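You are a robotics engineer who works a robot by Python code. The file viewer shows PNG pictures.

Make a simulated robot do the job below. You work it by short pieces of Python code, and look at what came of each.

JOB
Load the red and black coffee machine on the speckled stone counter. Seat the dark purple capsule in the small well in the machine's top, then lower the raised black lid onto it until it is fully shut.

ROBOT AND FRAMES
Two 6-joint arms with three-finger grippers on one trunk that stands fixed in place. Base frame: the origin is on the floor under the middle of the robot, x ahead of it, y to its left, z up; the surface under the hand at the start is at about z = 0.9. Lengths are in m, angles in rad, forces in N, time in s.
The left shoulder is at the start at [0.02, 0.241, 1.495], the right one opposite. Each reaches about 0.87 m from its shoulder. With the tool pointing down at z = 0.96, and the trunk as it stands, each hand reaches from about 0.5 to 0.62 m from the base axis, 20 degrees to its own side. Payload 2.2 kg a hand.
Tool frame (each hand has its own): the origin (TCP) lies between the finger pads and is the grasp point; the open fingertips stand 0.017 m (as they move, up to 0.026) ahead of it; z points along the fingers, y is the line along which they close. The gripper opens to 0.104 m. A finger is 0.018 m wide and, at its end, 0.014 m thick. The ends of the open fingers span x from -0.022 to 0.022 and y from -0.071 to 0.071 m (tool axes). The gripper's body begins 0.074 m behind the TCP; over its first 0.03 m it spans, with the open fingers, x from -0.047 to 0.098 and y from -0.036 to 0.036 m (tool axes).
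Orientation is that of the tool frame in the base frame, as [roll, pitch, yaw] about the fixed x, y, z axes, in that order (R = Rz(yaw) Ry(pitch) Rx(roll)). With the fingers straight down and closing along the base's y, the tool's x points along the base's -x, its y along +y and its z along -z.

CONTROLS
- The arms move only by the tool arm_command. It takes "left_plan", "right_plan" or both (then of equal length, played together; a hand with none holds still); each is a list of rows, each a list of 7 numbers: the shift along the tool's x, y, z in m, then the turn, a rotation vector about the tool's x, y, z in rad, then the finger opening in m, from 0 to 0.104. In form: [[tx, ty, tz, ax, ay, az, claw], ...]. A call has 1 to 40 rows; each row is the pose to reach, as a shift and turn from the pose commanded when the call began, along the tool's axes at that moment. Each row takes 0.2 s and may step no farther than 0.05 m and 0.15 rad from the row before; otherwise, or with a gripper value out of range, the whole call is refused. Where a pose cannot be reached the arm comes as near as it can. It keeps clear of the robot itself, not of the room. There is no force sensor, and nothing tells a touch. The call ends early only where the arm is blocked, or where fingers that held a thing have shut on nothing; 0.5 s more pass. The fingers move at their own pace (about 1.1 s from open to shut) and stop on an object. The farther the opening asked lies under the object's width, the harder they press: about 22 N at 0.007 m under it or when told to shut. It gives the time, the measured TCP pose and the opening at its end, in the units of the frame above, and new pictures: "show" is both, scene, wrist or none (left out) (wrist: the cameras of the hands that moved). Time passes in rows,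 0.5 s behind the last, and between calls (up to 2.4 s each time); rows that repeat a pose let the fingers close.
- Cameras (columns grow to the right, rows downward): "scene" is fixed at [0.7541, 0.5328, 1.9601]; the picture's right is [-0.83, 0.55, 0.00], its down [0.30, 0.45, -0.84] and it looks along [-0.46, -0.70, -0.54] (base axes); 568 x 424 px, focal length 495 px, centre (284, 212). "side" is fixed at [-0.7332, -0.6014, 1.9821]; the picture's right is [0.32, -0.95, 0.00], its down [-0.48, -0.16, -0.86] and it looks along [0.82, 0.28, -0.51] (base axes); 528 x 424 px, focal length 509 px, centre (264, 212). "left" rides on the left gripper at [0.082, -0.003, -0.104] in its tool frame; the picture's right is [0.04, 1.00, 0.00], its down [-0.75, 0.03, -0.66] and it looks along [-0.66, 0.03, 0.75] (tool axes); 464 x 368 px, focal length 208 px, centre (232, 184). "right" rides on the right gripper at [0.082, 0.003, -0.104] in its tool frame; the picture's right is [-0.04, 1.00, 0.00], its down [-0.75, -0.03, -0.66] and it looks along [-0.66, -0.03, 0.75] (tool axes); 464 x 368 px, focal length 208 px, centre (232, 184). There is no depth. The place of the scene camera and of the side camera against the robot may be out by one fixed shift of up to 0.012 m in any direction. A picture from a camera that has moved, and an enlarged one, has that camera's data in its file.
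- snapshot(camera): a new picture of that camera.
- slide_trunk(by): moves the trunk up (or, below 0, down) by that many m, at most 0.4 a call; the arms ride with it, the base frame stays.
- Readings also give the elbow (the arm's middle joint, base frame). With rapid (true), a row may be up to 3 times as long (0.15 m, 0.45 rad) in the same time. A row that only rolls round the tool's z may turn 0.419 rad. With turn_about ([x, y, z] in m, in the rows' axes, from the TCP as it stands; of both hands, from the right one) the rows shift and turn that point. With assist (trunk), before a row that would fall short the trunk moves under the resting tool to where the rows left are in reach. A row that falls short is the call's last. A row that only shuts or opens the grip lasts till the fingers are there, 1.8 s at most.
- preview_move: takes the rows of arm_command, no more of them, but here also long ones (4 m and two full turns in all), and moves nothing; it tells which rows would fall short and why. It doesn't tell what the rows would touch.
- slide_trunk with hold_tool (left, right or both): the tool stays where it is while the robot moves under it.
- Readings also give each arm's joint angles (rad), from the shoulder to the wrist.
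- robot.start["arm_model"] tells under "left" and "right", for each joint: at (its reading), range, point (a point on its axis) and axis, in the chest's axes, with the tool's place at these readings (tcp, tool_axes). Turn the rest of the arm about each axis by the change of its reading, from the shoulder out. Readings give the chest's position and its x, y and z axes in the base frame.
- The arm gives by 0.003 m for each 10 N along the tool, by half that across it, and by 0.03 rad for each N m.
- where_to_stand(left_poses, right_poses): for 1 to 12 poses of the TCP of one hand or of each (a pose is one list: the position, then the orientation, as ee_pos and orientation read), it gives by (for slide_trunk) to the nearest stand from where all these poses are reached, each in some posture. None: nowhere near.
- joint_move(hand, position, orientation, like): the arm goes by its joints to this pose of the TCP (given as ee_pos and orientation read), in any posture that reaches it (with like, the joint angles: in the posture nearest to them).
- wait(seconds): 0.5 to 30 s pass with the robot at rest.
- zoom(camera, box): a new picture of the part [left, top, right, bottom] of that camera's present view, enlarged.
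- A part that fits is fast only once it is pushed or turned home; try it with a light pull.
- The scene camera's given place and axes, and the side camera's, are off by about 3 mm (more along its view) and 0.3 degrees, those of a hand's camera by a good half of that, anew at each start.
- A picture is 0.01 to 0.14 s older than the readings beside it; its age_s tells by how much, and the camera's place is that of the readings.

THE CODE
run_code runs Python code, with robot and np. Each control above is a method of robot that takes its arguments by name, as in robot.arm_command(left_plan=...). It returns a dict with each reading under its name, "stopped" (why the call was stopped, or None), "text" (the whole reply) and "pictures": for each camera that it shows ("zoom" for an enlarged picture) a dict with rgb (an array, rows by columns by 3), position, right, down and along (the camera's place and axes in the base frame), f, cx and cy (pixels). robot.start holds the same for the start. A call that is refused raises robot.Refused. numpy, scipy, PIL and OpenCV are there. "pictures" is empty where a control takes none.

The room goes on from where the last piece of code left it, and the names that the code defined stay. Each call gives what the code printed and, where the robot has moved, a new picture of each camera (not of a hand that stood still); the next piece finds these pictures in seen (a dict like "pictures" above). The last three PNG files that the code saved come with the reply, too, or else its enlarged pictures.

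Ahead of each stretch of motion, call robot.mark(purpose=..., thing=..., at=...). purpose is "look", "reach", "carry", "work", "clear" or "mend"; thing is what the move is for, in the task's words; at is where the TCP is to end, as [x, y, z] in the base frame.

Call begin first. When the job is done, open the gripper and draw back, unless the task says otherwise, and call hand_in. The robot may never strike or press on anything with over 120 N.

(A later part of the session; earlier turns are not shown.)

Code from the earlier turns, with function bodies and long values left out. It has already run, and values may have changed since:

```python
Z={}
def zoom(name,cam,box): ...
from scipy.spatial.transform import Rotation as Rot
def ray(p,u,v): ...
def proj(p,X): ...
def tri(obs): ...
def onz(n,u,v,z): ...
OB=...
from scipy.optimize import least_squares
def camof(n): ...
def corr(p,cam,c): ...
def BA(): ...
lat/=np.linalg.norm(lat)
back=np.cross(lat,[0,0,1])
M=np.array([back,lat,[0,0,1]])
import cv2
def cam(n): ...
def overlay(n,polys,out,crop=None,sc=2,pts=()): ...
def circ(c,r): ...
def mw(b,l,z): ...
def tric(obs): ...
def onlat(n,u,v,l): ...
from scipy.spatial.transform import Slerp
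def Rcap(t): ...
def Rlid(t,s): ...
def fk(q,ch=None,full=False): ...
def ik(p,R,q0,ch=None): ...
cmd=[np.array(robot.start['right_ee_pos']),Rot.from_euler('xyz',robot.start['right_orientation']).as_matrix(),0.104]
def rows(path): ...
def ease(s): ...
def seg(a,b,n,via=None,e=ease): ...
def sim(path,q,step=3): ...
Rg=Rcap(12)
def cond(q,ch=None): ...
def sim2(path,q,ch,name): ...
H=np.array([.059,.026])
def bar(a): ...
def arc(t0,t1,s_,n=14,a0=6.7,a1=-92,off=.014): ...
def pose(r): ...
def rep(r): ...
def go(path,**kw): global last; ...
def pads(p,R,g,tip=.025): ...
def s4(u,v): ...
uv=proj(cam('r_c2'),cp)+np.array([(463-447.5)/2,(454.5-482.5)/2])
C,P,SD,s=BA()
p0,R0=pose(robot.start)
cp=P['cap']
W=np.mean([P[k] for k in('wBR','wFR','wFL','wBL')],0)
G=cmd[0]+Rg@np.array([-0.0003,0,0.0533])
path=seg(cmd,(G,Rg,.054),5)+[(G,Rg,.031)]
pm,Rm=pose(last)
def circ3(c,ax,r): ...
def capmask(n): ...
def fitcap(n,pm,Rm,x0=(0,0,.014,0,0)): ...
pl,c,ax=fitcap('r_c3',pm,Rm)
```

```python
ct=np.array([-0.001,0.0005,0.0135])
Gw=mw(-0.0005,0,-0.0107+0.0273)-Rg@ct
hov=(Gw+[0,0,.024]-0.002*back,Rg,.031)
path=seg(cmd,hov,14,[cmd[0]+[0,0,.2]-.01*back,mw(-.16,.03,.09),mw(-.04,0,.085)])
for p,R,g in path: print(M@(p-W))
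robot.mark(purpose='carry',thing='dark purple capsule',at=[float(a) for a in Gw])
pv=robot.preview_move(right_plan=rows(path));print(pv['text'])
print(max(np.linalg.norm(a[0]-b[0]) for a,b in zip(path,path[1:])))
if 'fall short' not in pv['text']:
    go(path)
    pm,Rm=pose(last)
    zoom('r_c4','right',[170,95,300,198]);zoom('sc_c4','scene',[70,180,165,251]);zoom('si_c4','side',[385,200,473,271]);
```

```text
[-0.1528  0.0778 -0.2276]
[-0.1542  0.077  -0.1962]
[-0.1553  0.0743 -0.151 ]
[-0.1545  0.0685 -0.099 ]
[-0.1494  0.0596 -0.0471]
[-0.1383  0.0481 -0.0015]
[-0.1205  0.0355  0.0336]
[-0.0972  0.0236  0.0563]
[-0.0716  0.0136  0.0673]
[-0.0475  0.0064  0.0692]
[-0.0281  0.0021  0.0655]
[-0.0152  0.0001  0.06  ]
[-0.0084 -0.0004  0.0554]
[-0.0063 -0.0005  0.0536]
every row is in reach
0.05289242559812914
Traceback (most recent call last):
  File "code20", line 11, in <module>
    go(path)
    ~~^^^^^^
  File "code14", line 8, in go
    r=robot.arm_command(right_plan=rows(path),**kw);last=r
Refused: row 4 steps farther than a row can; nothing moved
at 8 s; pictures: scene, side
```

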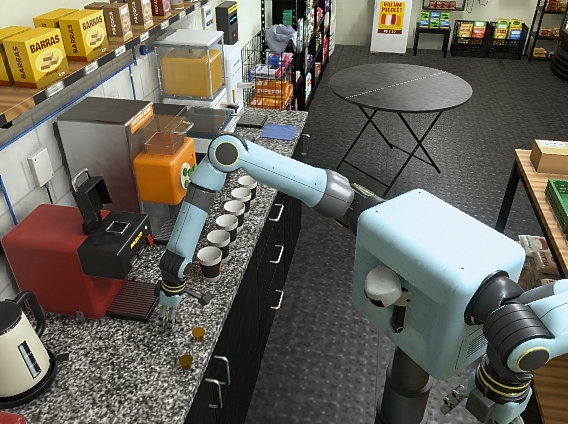

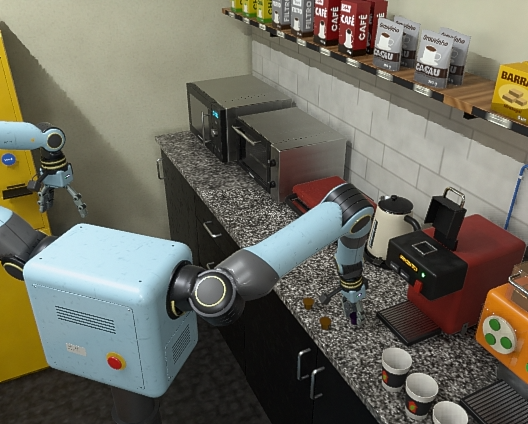

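```python
path=seg(cmd,hov,17,[cmd[0]+[0,0,.2]-.01*back,mw(-.16,.03,.09),mw(-.04,0,.085)])
robot.mark(purpose='carry',thing='dark purple capsule',at=[float(a) for a in Gw])
go(path)
pm,Rm=pose(last)
zoom('r_c4','right',[170,95,300,198]);zoom('sc_c4','scene',[70,180,165,251]);zoom('si_c4','side',[385,200,473,271]);
```

```text
t 11.5 stopped None pos [ 0.5141 -0.6423  1.2342] err [-0.0023  0.0001 -0.0009] roterr [-0.0015  0.0021  0.0015] open 0.0353 q [-0.592, 2.388, 0.0, 1.004, 2.452, -1.211, 0.417] chest [0.0078, 0.0002, 1.2844]
r_c4 (368, 464, 3) {'position': array([ 0.4443, -0.5674,  1.3194]), 'right': array([0.7292, 0.6843, 0.0045]), 'down': array([ 0.409 , -0.4412,  0.7988]), 'along': array([ 0.5486, -0.5806, -0.6016]), 'f': 741.7, 'cx': 221.3, 'cy': 317.8, 'age_s': 0.044}
sc_c4 (424, 568, 3) {'position': array([0.7541, 0.5328, 1.9601]), 'right': array([-0.8327,  0.5537,  0.    ]), 'down': array([ 0.3013,  0.4531, -0.839 ]), 'along': array([-0.4646, -0.6986, -0.5442]), 'f': 2956.1, 'cx': 1278.3, 'cy': 191.1, 'age_s': 0.027}
si_c4 (424, 528, 3) {'position': array([-0.7332, -0.6014,  1.9821]), 'right': array([ 0.3244, -0.9459,  0.    ]), 'down': array([-0.4792, -0.1643, -0.8622]), 'along': array([ 0.8156,  0.2797, -0.5066]), 'f': 3039.3, 'cx': -721.4, 'cy': 71.7, 'age_s': 0.055}
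at 11 s; pictures: scene, right, side, r_c4.png, sc_c4.png, si_c4.png
```

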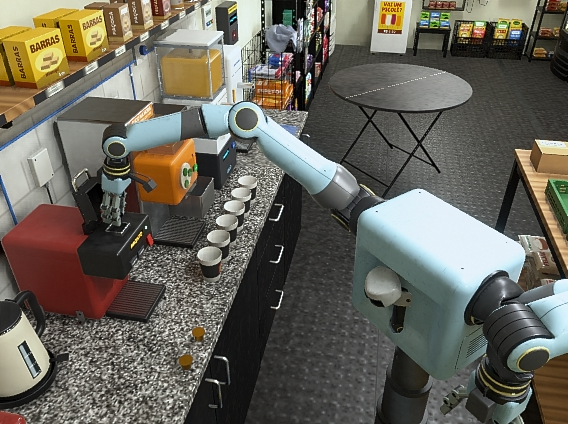

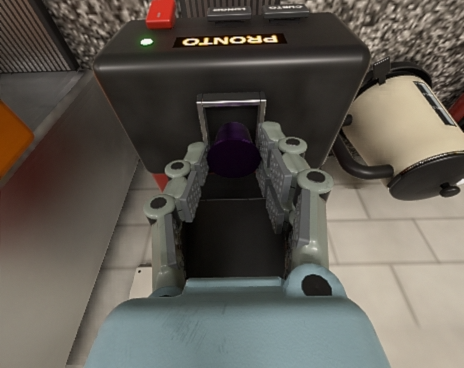

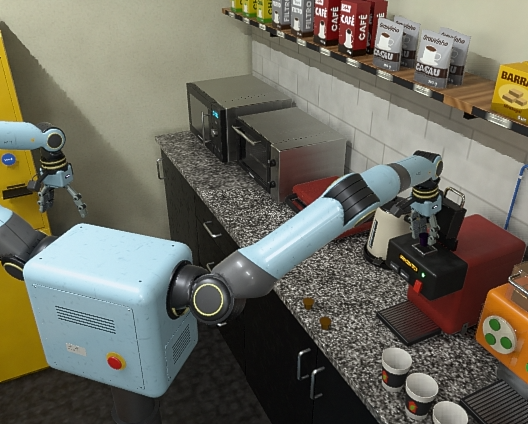

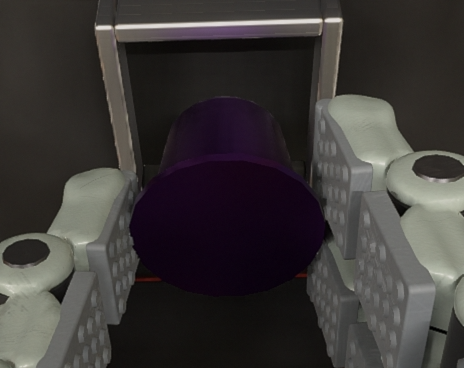

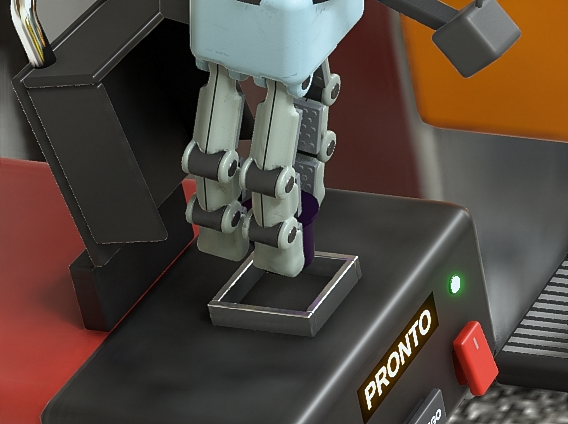

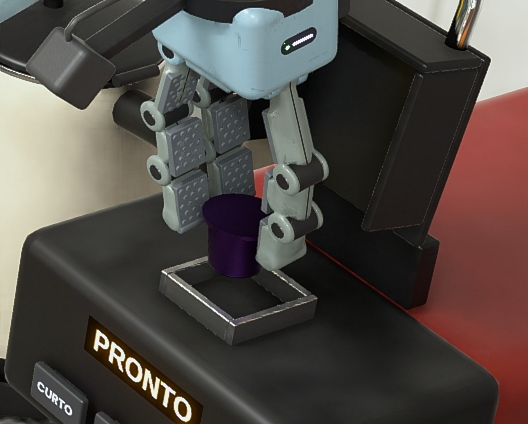

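```python
zoom('r_w4','right',[170,80,300,183])
def sq(h,z): return [mw(a*h,b*h,z) for a,b in((1,1),(1,-1),(-1,-1),(-1,1),(1,1))]
c=pm+Rm@ct;print('cap in machine',M@(c-W))
pl=[sq(.0245,0),sq(.0205,0),sq(.0245,-.0107),circ(c,.0185),circ(c-[0,0,.027],.0115)]
overlay('r_w4',pl,'o1.png');overlay('sc_c4',pl,'o2.png',[160,150,400,360],4);overlay('si_c4',pl,'o3.png',[120,150,360,360],4);
```

```text
r_w4 (368, 464, 3) {'position': array([ 0.4443, -0.5674,  1.3194]), 'right': array([0.7292, 0.6843, 0.0045]), 'down': array([ 0.409 , -0.4412,  0.7988]), 'along': array([ 0.5486, -0.5806, -0.6016]), 'f': 741.7, 'cx': 221.3, 'cy': 371.4, 'age_s': 0.044}
cap in machine [-0.0042 -0.0016  0.0397]
at 11 s; pictures: o1.png, o2.png, o3.png
```

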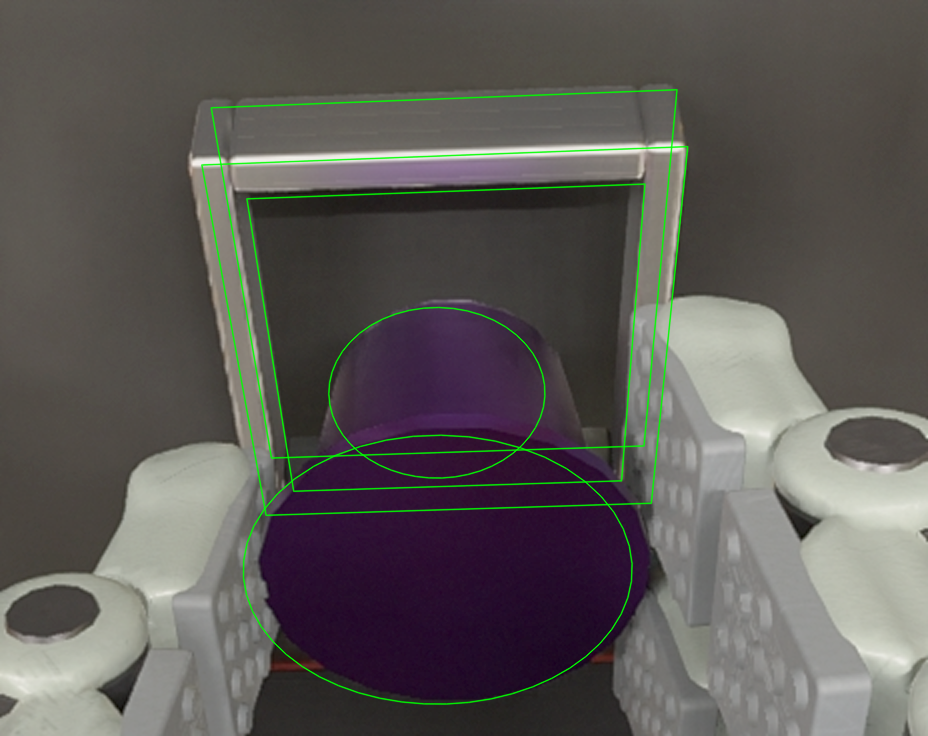

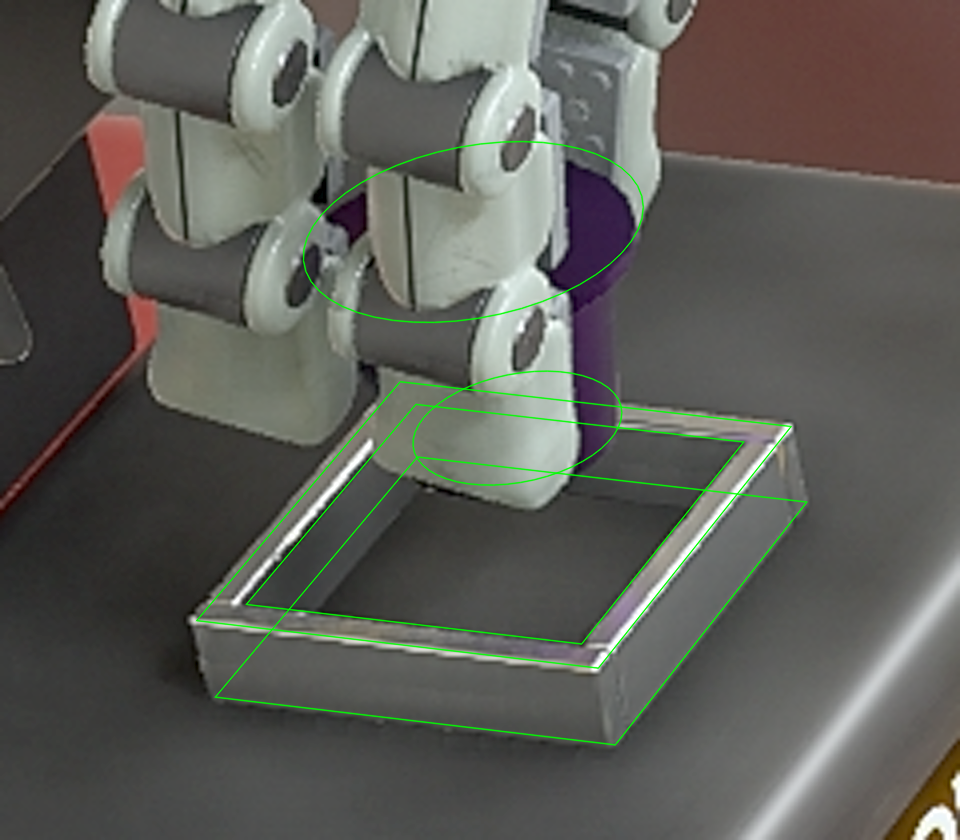

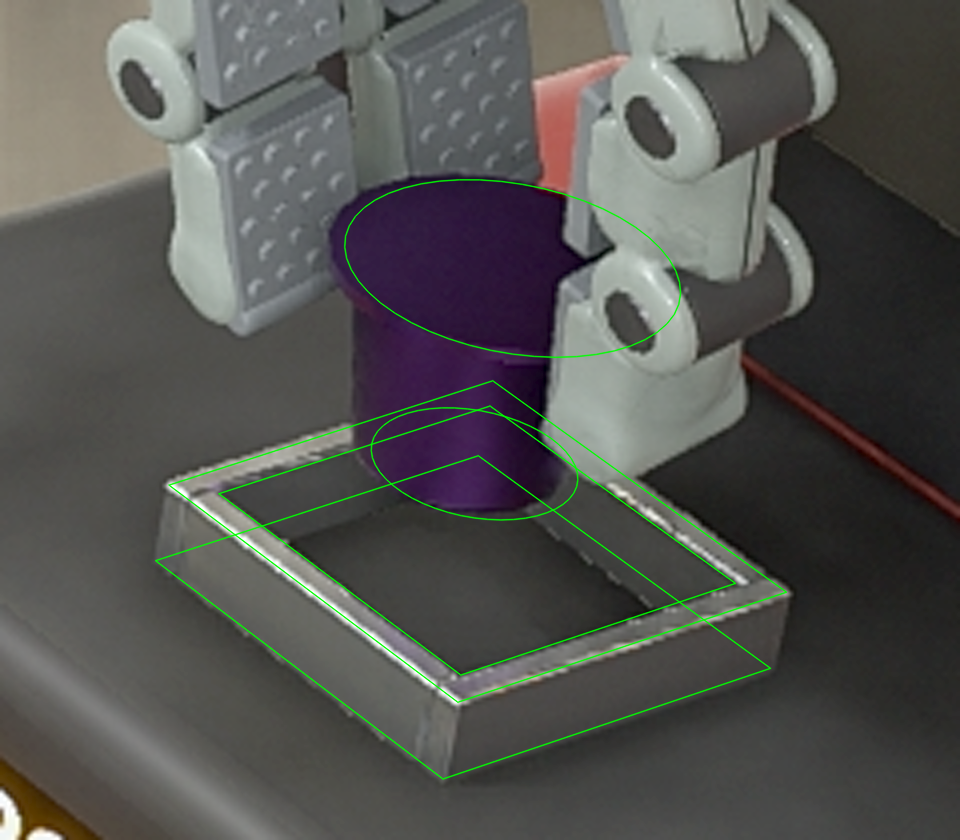

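```python
Gw=cmd[0]+0.004*back-[0,0,.0228]
robot.mark(purpose='carry',thing='dark purple capsule',at=[float(a) for a in Gw])
go(seg(cmd,(Gw,Rg,.031),5,[cmd[0]+0.004*back-[0,0,.006]]))
pm,Rm=pose(last)
ct=np.array([-0.0007,0.002,0.0135]);c=pm+Rm@ct;print('cap in machine',M@(c-W))
zoom('r_c5','right',[170,95,300,198]);zoom('sc_c5','scene',[70,180,165,251]);zoom('si_c5','side',[385,200,473,271]);
pl=[circ(mw(0,0,-.0107),.0115),circ(mw(0,0,.0166),.0185)]
overlay('r_c5',pl,'o1.png');overlay('sc_c5',pl,'o2.png',[160,150,400,360],4);overlay('si_c5',pl,'o3.png',[120,150,360,360],4);
```

```text
t 12.7 stopped None pos [ 0.5178 -0.646   1.2122] err [-0.0014 -0.0008 -0.0001] roterr [-0.0008  0.     -0.0001] open 0.0353 q [-0.63, 2.374, 0.0, 1.005, 2.457, -1.169, 0.414] chest [0.0077, 0.0001, 1.2844]
cap in machine [ 0.0007 -0.0001  0.0176]
r_c5 (368, 464, 3) {'position': array([ 0.4484, -0.5725,  1.2964]), 'right': array([0.7285, 0.6851, 0.0079]), 'down': array([ 0.4088, -0.4438,  0.7974]), 'along': array([ 0.5498, -0.5777, -0.6034]), 'f': 741.7, 'cx': 221.3, 'cy': 317.8, 'age_s': 0.04}
sc_c5 (424, 568, 3) {'position': array([0.7541, 0.5328, 1.9601]), 'right': array([-0.8327,  0.5537,  0.    ]), 'down': array([ 0.3013,  0.4531, -0.839 ]), 'along': array([-0.4646, -0.6986, -0.5442]), 'f': 2956.1, 'cx': 1278.3, 'cy': 191.1, 'age_s': 0.056}
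si_c5 (424, 528, 3) {'position': array([-0.7332, -0.6014,  1.9821]), 'right': array([ 0.3244, -0.9459,  0.    ]), 'down': array([-0.4792, -0.1643, -0.8622]), 'along': array([ 0.8156,  0.2797, -0.5066]), 'f': 3039.3, 'cx': -721.4, 'cy': 71.7, 'age_s': 0.051}
at 13 s; pictures: scene, right, side, o1.png, o2.png, o3.png
```

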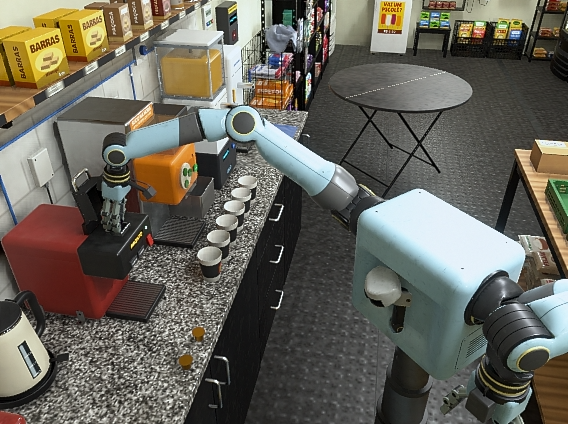

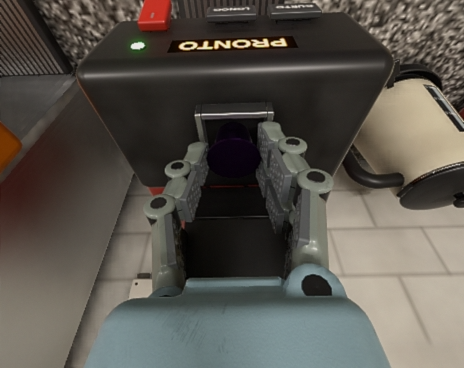

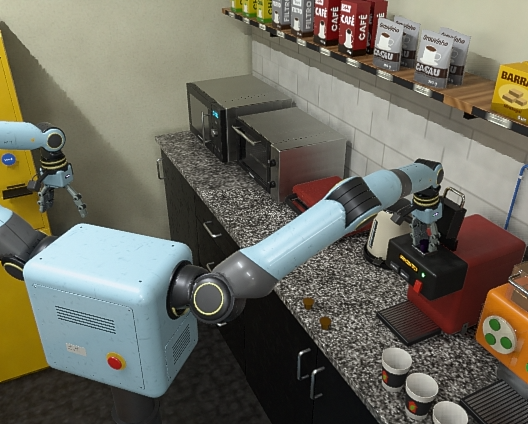

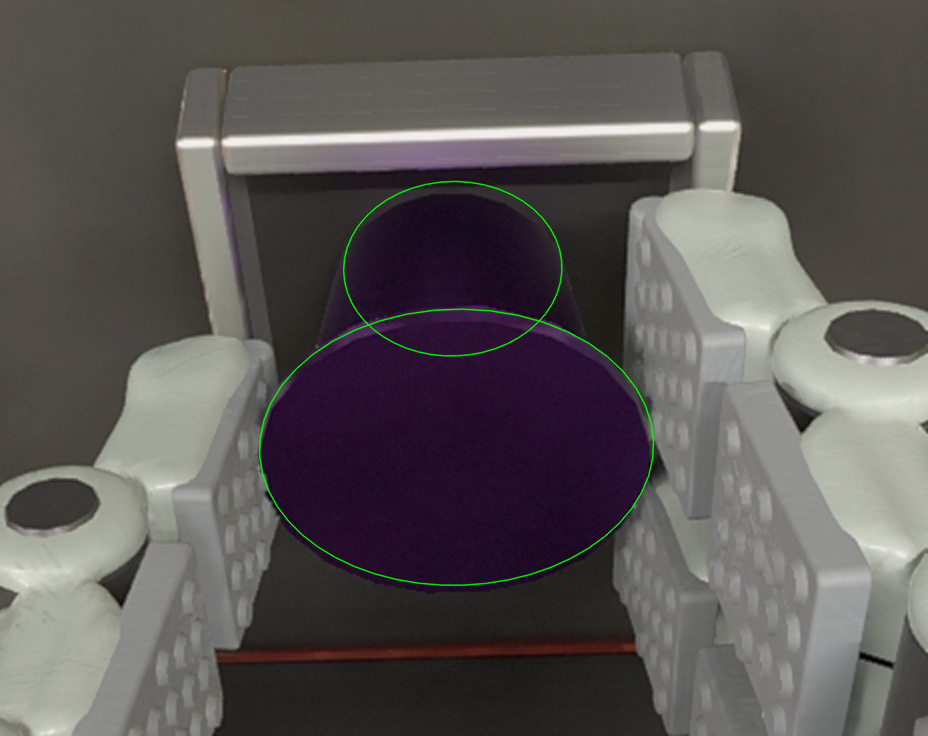

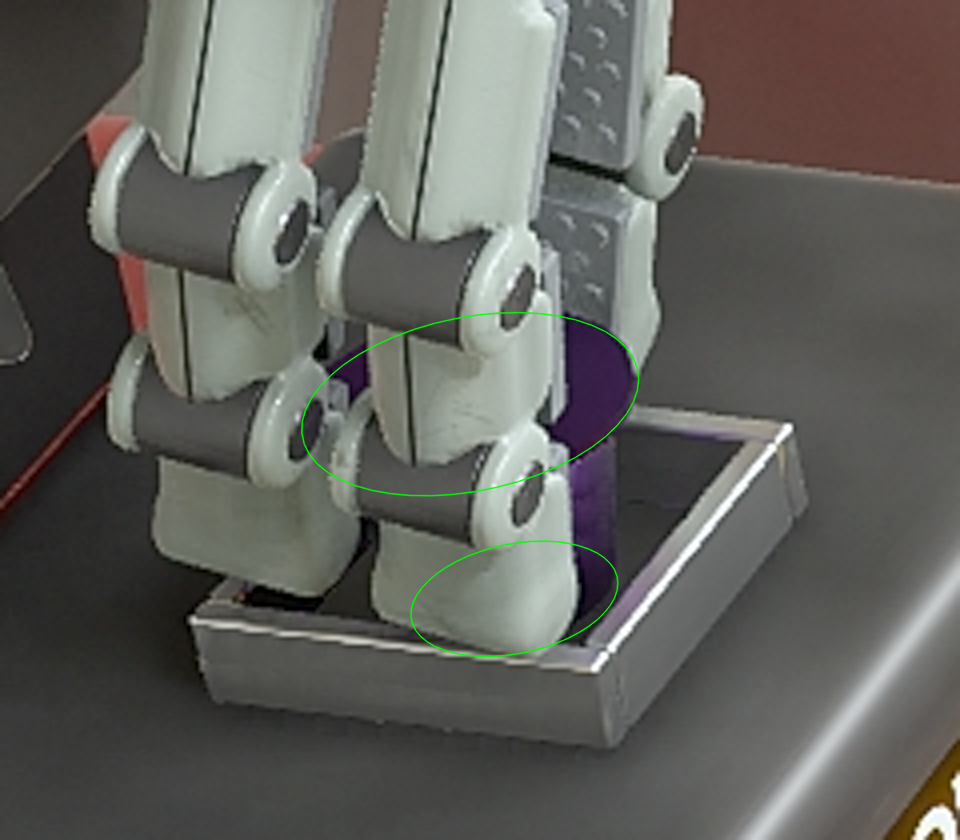

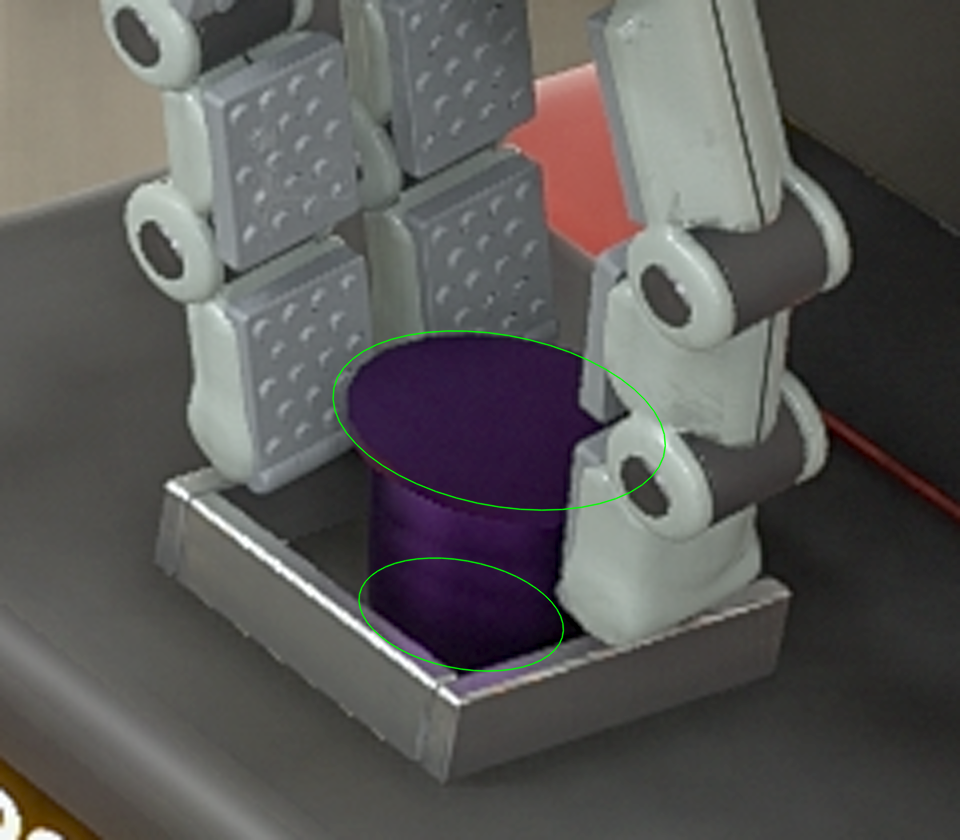

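```python
from scipy.spatial import cKDTree
print('bar',onlat('si_l',317,54,0),onlat('sc_l',165,64,0),onlat('r_l',150,327,0))
for k in('lidFR_bottom','lidFL_bottom','lidFR_top','skirtR_back','skirtL_back','hR','hL'):print(k,M@(P[k]-W))
def box(a,b,st=.003):
    g=np.stack(np.meshgrid(*[np.linspace(u,v,max(2,int(abs(v-u)/st)+1)) for u,v in zip(a,b)]),-1).reshape(-1,3)
    return g[np.any(np.isclose(g,a)|np.isclose(g,b),1)]
# lid coordinates: along, lateral, height over hinge
LID=np.vstack([box((.004,-.045,-.002),(.1,.045,.004)),box((.096,-.045,-.036),(.1,.045,0)),box((.017,-.045,-.036),(.1,-.041,0)),box((.017,.041,-.036),(.1,.045,0))])
HND=np.vstack([box((.1,-.0365,-.009),(.133,-.0265,.001)),box((.1,.0265,-.009),(.133,.0365,.001))])
BAR=box((.129,-.03,-.008),(.137,.03,0))
def lidpts(L,o):
    o=np.radians(o);e=np.array([-np.cos(o),0,np.sin(o)]);n=np.array([np.sin(o),0,np.cos(o)])
    return W+(np.array([H[0],0,H[1]])+L@np.array([e,[0,1,0],n]))@M
def grip(g):
    h=g/2
    return np.vstack([box((-.022,h,.003),(.022,h+.016,.026)),box((-.023,h,-.045),(.023,h+.022,.003)),box((-.009,-h-.016,.003),(.009,-h,.026)),box((-.011,-h-.022,-.045),(.011,-h,.003)),
       box((-.023,-max(.03,h+.02),-.074),(.023,max(.03,h+.02),-.045)),box((-.047,-.04,-.16),(.036,.04,-.074)),box((.036,-.016,-.135),(.098,.02,-.088))])
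def clear(path,pts):
    T=cKDTree(pts);return np.array([T.query(p+grip(g)@R.T)[0].min() for p,R,g in path])
def steps(path):
    a=[cmd]+list(path)
    return max(np.linalg.norm(u[0]-v[0]) for u,v in zip(a,a[1:])),max(Rot.from_matrix(u[1].T@v[1]).magnitude() for u,v in zip(a,a[1:]))
def trap(s,a=.2):
    s=min(max(s,0),1);v=1/(1-a)
    return v*s*s/(2*a) if s<a else (1-v*(1-s)**2/(2*a) if s>1-a else v*(s-a/2))
Rb=Rlid(37,-1);Gb=bar(6.7)-0.014*Rb[:,2]
preb=(Gb-0.032*Rb[:,2],Rb,.026)
N=16
pp=seg((cmd[0],Rg,.05),preb,N,[cmd[0]-.09*Rg[:,2]-.01*back,mw(-.06,0,.16),mw(0.0,0,.205)],e=trap)
sl=Slerp([0,1],Rot.from_matrix([Rg,Rb]))
path2=[(p,sl(trap((i+1-2)/(N-2),.15)).as_matrix(),.05-.024*ease(np.clip((i-5)/7,0,1))) for i,(p,_,_) in enumerate(pp)]
print(steps(path2))
print('lid',clear(path2,lidpts(np.vstack([LID,HND,BAR]),98.6)).round(3))
print('cap',clear(path2,circ(mw(0,0,.017),.0185)).round(3))
ap=seg(preb,(Gb,Rb,.022),4);print('approach',clear(ap,lidpts(LID,98.6)),clear(ap,lidpts(HND,98.6)))
print(robot.preview_move(right_plan=rows(path2+ap+arc(37,47,-1)))['text'])
```

```text
bar [ 0.0745 -0.      0.1585] [0.0767 0.     0.1565] [ 0.0738 -0.      0.1593]
lidFR_bottom [ 0.0388 -0.0444  0.1299]
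lidFL_bottom [0.0382 0.0433 0.1296]
lidFR_top [ 0.0777 -0.0447  0.1242]
skirtR_back [ 0.0261 -0.0444  0.048 ]
skirtL_back [0.0263 0.0447 0.0481]
hR [ 0.0701 -0.0315  0.1275]
hL [0.0711 0.0316 0.1275]
(np.float64(0.02298040445920812), 0.1359377802213202)
lid [0.009 0.011 0.015 0.027 0.034 0.035 0.034 0.032 0.035 0.04  0.037 0.031 0.027 0.021 0.019 0.019]
cap [0.006 0.008 0.025 0.046 0.064 0.081 0.094 0.105 0.113 0.121 0.128 0.135 0.139 0.141 0.141 0.141]
approach [0.0229 0.0157 0.0086 0.0055] [0.0157 0.008  0.0045 0.0045]
every row is in reach
at 13 s; pictures: scene, side
```

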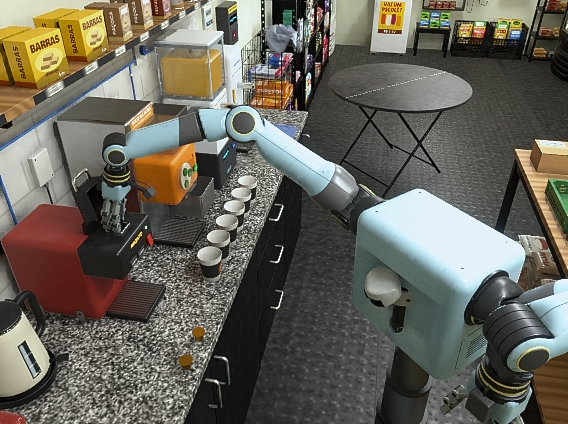

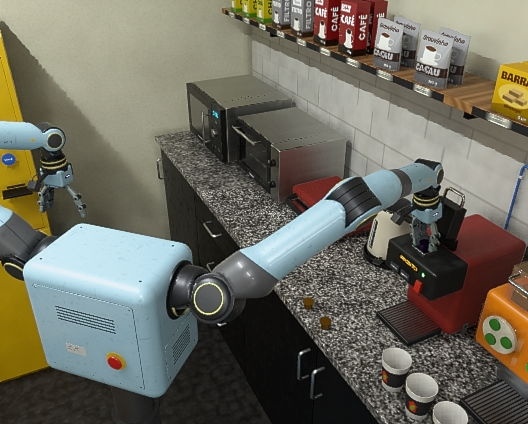

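```python
robot.mark(purpose='clear',thing='dark purple capsule',at=[float(a) for a in cmd[0]])
r=go([(cmd[0],Rg,.05)])
if not r['stopped'] and r['right_opening']>.046:
    robot.mark(purpose='reach',thing='raised black lid (its handle)',at=[float(a) for a in Gb])
    go(path2)
pm,Rm=pose(last)
zoom('r_h','right',[140,60,324,206]);zoom('sc_h','scene',[50,140,190,245]);zoom('si_h','side',[380,160,510,265]);
```

```text
t 13.5 stopped None pos [ 0.5177 -0.6455  1.2122] err [-0.0015 -0.0003 -0.0001] roterr [-0.0008  0.     -0.0001] open 0.0504 q [-0.628, 2.374, 0.0, 1.007, 2.456, -1.168, 0.415] chest [0.0077, 0.0002, 1.2844]
t 17.2 stopped None pos [ 0.553  -0.6792  1.3759] err [-0.0016  0.0002 -0.0004] roterr [ 0.0008  0.0023 -0.0026] open 0.0271 q [-0.445, 2.461, 0.0, 0.946, 2.264, -1.023, -1.094] chest [0.0077, 0.0002, 1.2844]
r_h (368, 464, 3) {'position': array([ 0.4501, -0.6913,  1.456 ]), 'right': array([-0.5399,  0.5897, -0.6006]), 'down': array([0.2684, 0.7969, 0.5412]), 'along': array([ 0.7977,  0.131 , -0.5886]), 'f': 523.8, 'cx': 232.0, 'cy': 312.5, 'age_s': 0.025}
sc_h (424, 568, 3) {'position': array([0.7541, 0.5328, 1.9601]), 'right': array([-0.8327,  0.5537,  0.    ]), 'down': array([ 0.3013,  0.4531, -0.839 ]), 'along': array([-0.4646, -0.6986, -0.5442]), 'f': 1998.9, 'cx': 946.2, 'cy': 290.7, 'age_s': 0.041}
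si_h (424, 528, 3) {'position': array([-0.7332, -0.6014,  1.9821]), 'right': array([ 0.3244, -0.9459,  0.    ]), 'down': array([-0.4792, -0.1643, -0.8622]), 'along': array([ 0.8156,  0.2797, -0.5066]), 'f': 2055.1, 'cx': -466.9, 'cy': 210.0, 'age_s': 0.036}
at 17 s; pictures: scene, right, side, r_h.png, sc_h.png, si_h.png
```

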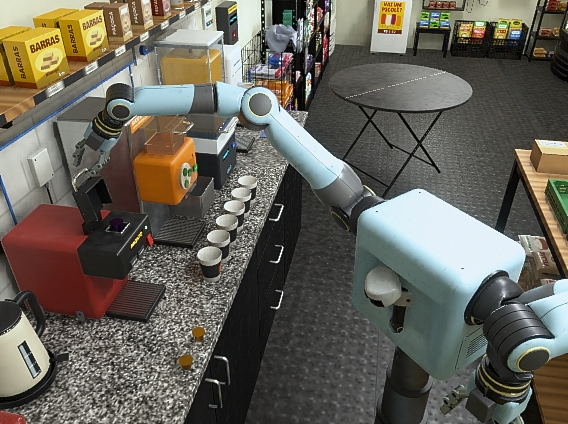

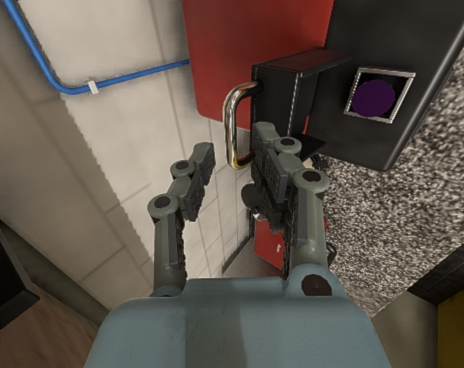

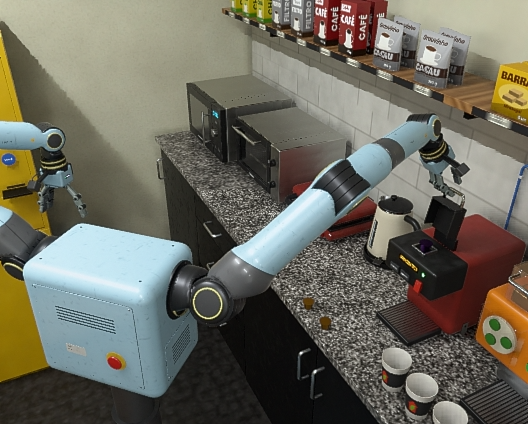

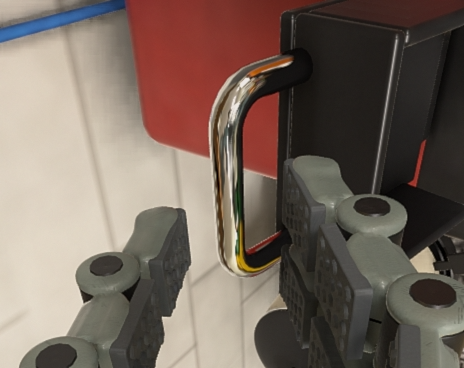

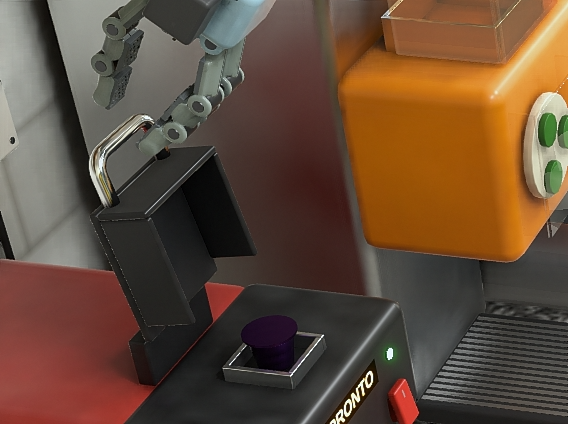

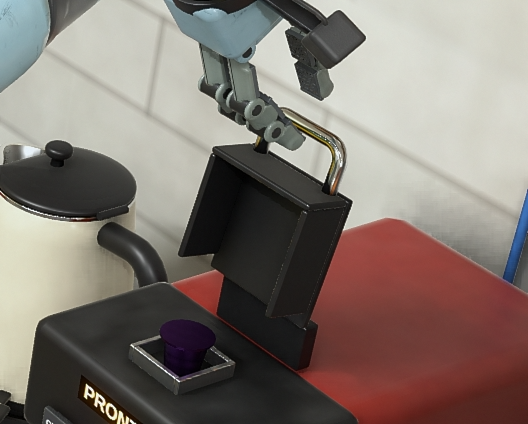

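```python
zoom('r_w6','right',[320,50,440,145])
b0=bar(6.7)
pl=[[b0-.02*lat+d*Rb[:,1],b0+.02*lat+d*Rb[:,1]] for d in(-.005,0,.005)]+[[P['hR'],b0-.0315*lat],[P['hL'],b0+.0315*lat],[P['lidFR_top'],P['lidFR_bottom'],P['lidFL_bottom']]]
cc=[circ(mw(0,0,-.0107),.0115),circ(mw(0,0,.0166),.0185),sq(.0245,0)]
overlay('r_h',pl+pads(pm,Rm,.0271),'o1.png');overlay('r_w6',cc,'o2.png');overlay('sc_h',pl+cc+pads(pm,Rm,.0271),'o3.png');
print(Rm.T@(b0-pm))
```

```text
r_w6 (368, 464, 3) {'position': array([ 0.4501, -0.6913,  1.456 ]), 'right': array([-0.5399,  0.5897, -0.6006]), 'down': array([0.2684, 0.7969, 0.5412]), 'along': array([ 0.7977,  0.131 , -0.5886]), 'f': 803.5, 'cx': -340.3, 'cy': 518.5, 'age_s': 0.025}
[-0.0011 -0.0013  0.0464]
at 17 s; pictures: o1.png, o2.png, o3.png
```

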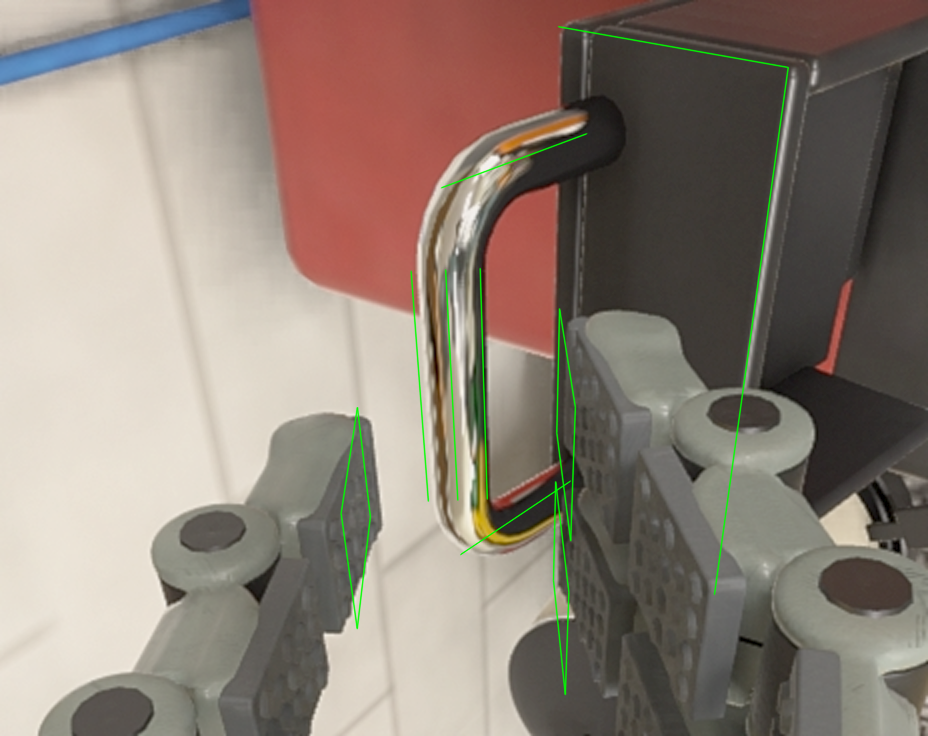

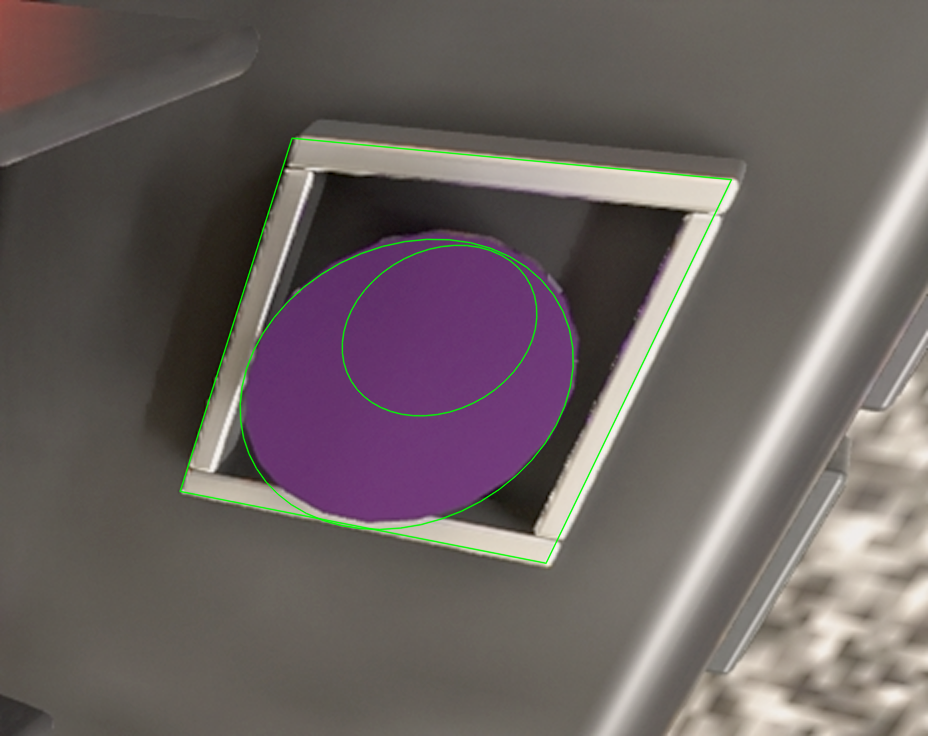

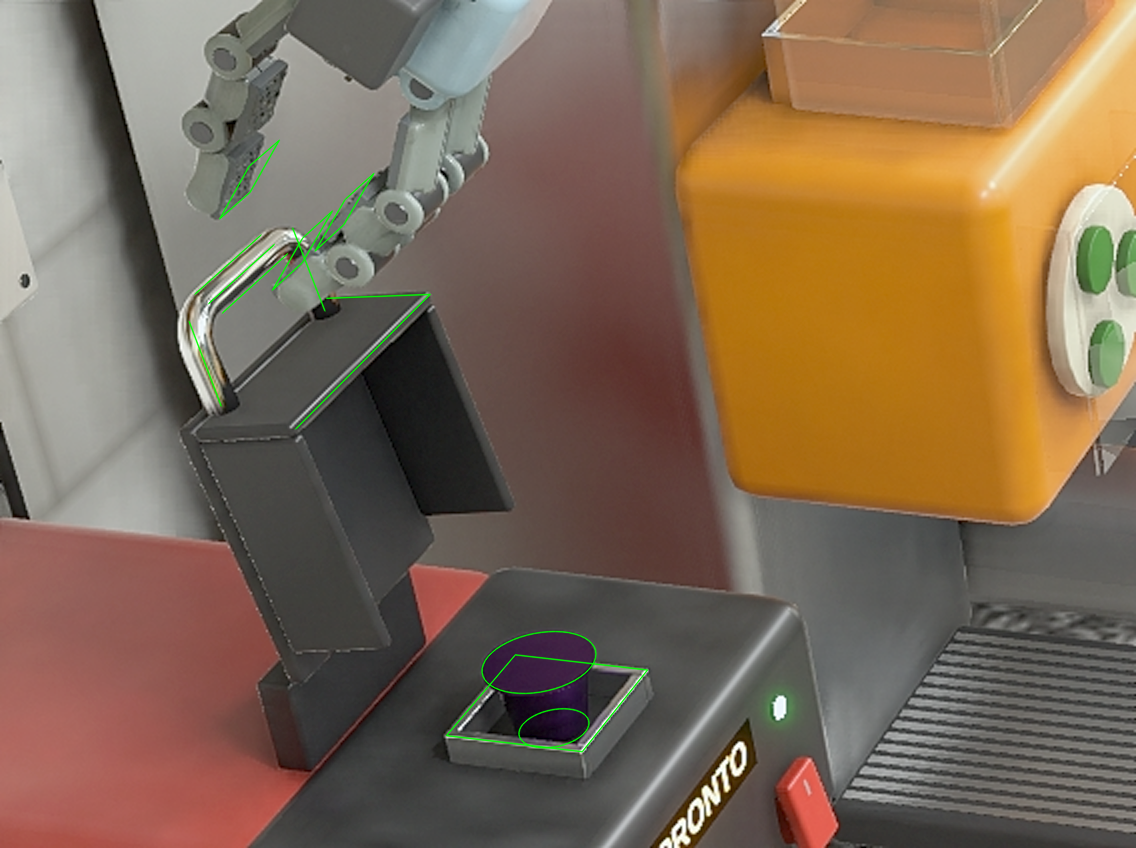

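```python
Gb=b0-0.0145*Rb[:,2]+0.0005*lat
robot.mark(purpose='reach',thing='raised black lid (its handle)',at=[float(a) for a in Gb])
go(seg(cmd,(Gb,Rb,.02),4)+[(Gb,Rb,.006)])
pm,Rm=pose(last);print(Rm.T@(b0-pm))
zoom('r_h2','right',[140,70,324,216]);zoom('sc_h2','scene',[50,140,145,211]);zoom('si_h2','side',[400,160,488,231]);
```

```text
t 19.1 stopped None pos [ 0.5688 -0.693   1.3495] err [ 0.0004 -0.0007 -0.0017] roterr [-0.0077  0.0022  0.0064] open 0.0088 q [-0.539, 2.45, 0.0, 0.878, 2.311, -0.974, -1.136] chest [0.0079, 0.0005, 1.2844]
[ 0.0003 -0.0003  0.0127]
r_h2 (368, 464, 3) {'position': array([ 0.4655, -0.7047,  1.4307]), 'right': array([-0.5443,  0.5814, -0.6047]), 'down': array([0.2611, 0.8024, 0.5365]), 'along': array([ 0.7972,  0.1342, -0.5886]), 'f': 523.8, 'cx': 232.0, 'cy': 287.3, 'age_s': 0.035}
sc_h2 (424, 568, 3) {'position': array([0.7541, 0.5328, 1.9601]), 'right': array([-0.8327,  0.5537,  0.    ]), 'down': array([ 0.3013,  0.4531, -0.839 ]), 'along': array([-0.4646, -0.6986, -0.5442]), 'f': 2956.1, 'cx': 1397.7, 'cy': 430.0, 'age_s': 0.051}
si_h2 (424, 528, 3) {'position': array([-0.7332, -0.6014,  1.9821]), 'right': array([ 0.3244, -0.9459,  0.    ]), 'down': array([-0.4792, -0.1643, -0.8622]), 'along': array([ 0.8156,  0.2797, -0.5066]), 'f': 3039.3, 'cx': -810.9, 'cy': 310.5, 'age_s': 0.046}
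at 19 s; pictures: scene, right, side, r_h2.png, sc_h2.png, si_h2.png
```

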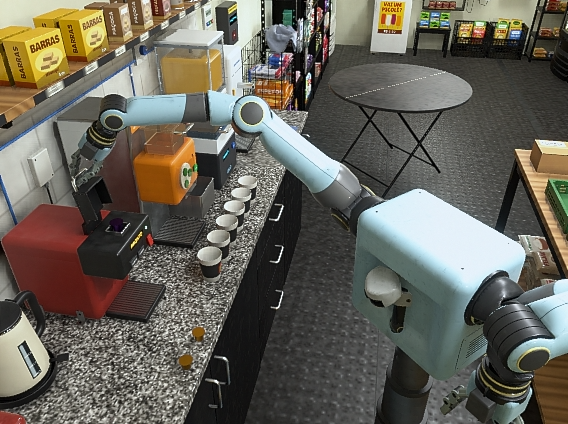

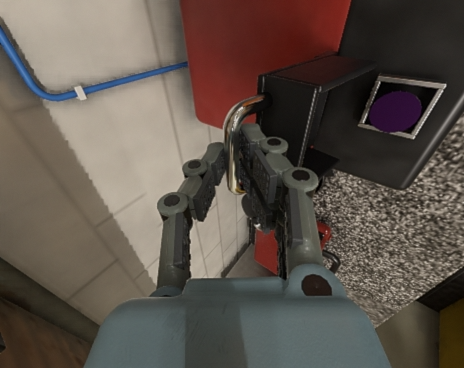

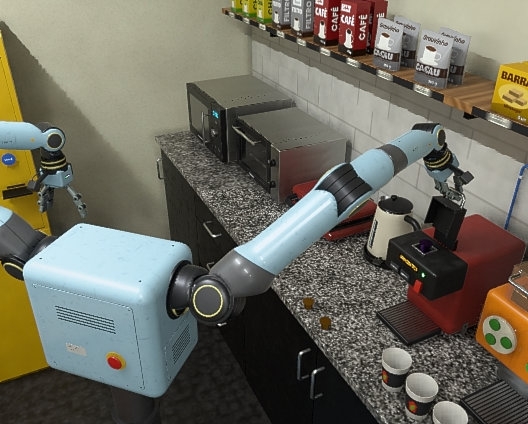

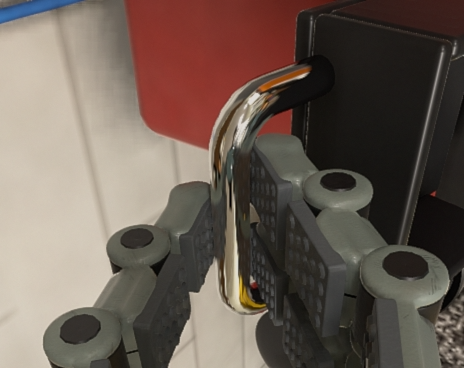

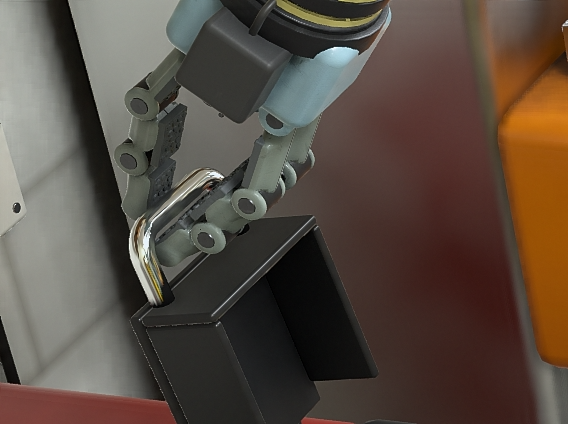

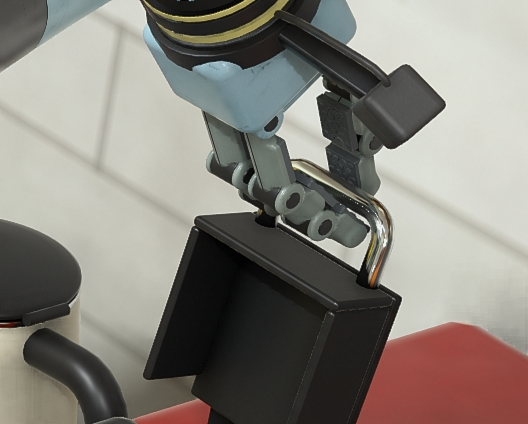

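```python
def lidpose(a,g=.006,off=.014):
    R=Rlid(37+10*(6.7-a)/98.6,-1);return (bar(a)-off*R[:,2]+0.0005*lat,R,g)
N=15
path=[lidpose(6.7+(-82-6.7)*trap((i+1)/N,.25)) for i in range(N)]
print(steps(path))
robot.mark(purpose='work',thing='raised black lid',at=[float(a) for a in lidpose(-92)[0]])
go(path)
pm,Rm=pose(last)
zoom('r_h3','right',[90,60,324,246]);zoom('sc_h3','scene',[70,180,175,258]);zoom('si_h3','side',[372,200,469,278]);
def lidlines(o):
    L=[[(.1,-.045,-.036),(.1,.045,-.036),(.1,.045,.004),(.1,-.045,.004),(.1,-.045,-.036),(.017,-.045,-.036)],[(.1,.045,-.036),(.017,.045,-.036)],[(.1,.045,.004),(.004,.045,.004),(.004,-.045,.004),(.1,-.045,.004)],[(.1,-.0315,-.004),(.133,-.0315,-.004),(.133,.0315,-.004),(.1,.0315,-.004)]]
    return [lidpts(np.array(l),o) for l in L]
for i,n in enumerate(('r_h3','sc_h3','si_h3')): overlay(n,lidlines(9.9),'o%d.png'%(i+1),pts=[P['led']])
```

```text
(np.float64(0.018482707091268424), 0.013956340288654346)
t 22.5 stopped None pos [ 0.4611 -0.5913  1.2344] err [-0.0015 -0.0033 -0.0013] roterr [-0.0062 -0.002   0.0024] open 0.0092 q [0.138, 1.813, 0.0, 1.97, 1.075, -1.29, -0.298] chest [0.0076, -0.0017, 1.2855]
r_h3 (368, 464, 3) {'position': array([ 0.3512, -0.5949,  1.3021]), 'right': array([-0.4691,  0.5108, -0.7204]), 'down': array([0.2064, 0.8566, 0.473 ]), 'along': array([ 0.8587,  0.0732, -0.5072]), 'f': 411.1, 'cx': 281.5, 'cy': 245.3, 'age_s': 0.024}
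sc_h3 (424, 568, 3) {'position': array([0.7541, 0.5328, 1.9601]), 'right': array([-0.8327,  0.5537,  0.    ]), 'down': array([ 0.3013,  0.4531, -0.839 ]), 'along': array([-0.4646, -0.6986, -0.5442]), 'f': 2677.8, 'cx': 1157.6, 'cy': 174.1, 'age_s': 0.04}
si_h3 (424, 528, 3) {'position': array([-0.7332, -0.6014,  1.9821]), 'right': array([ 0.3244, -0.9459,  0.    ]), 'down': array([-0.4792, -0.1643, -0.8622]), 'along': array([ 0.8156,  0.2797, -0.5066]), 'f': 2766.5, 'cx': -586.7, 'cy': 65.2, 'age_s': 0.035}
at 23 s; pictures: scene, right, side, o1.png, o2.png, o3.png
```

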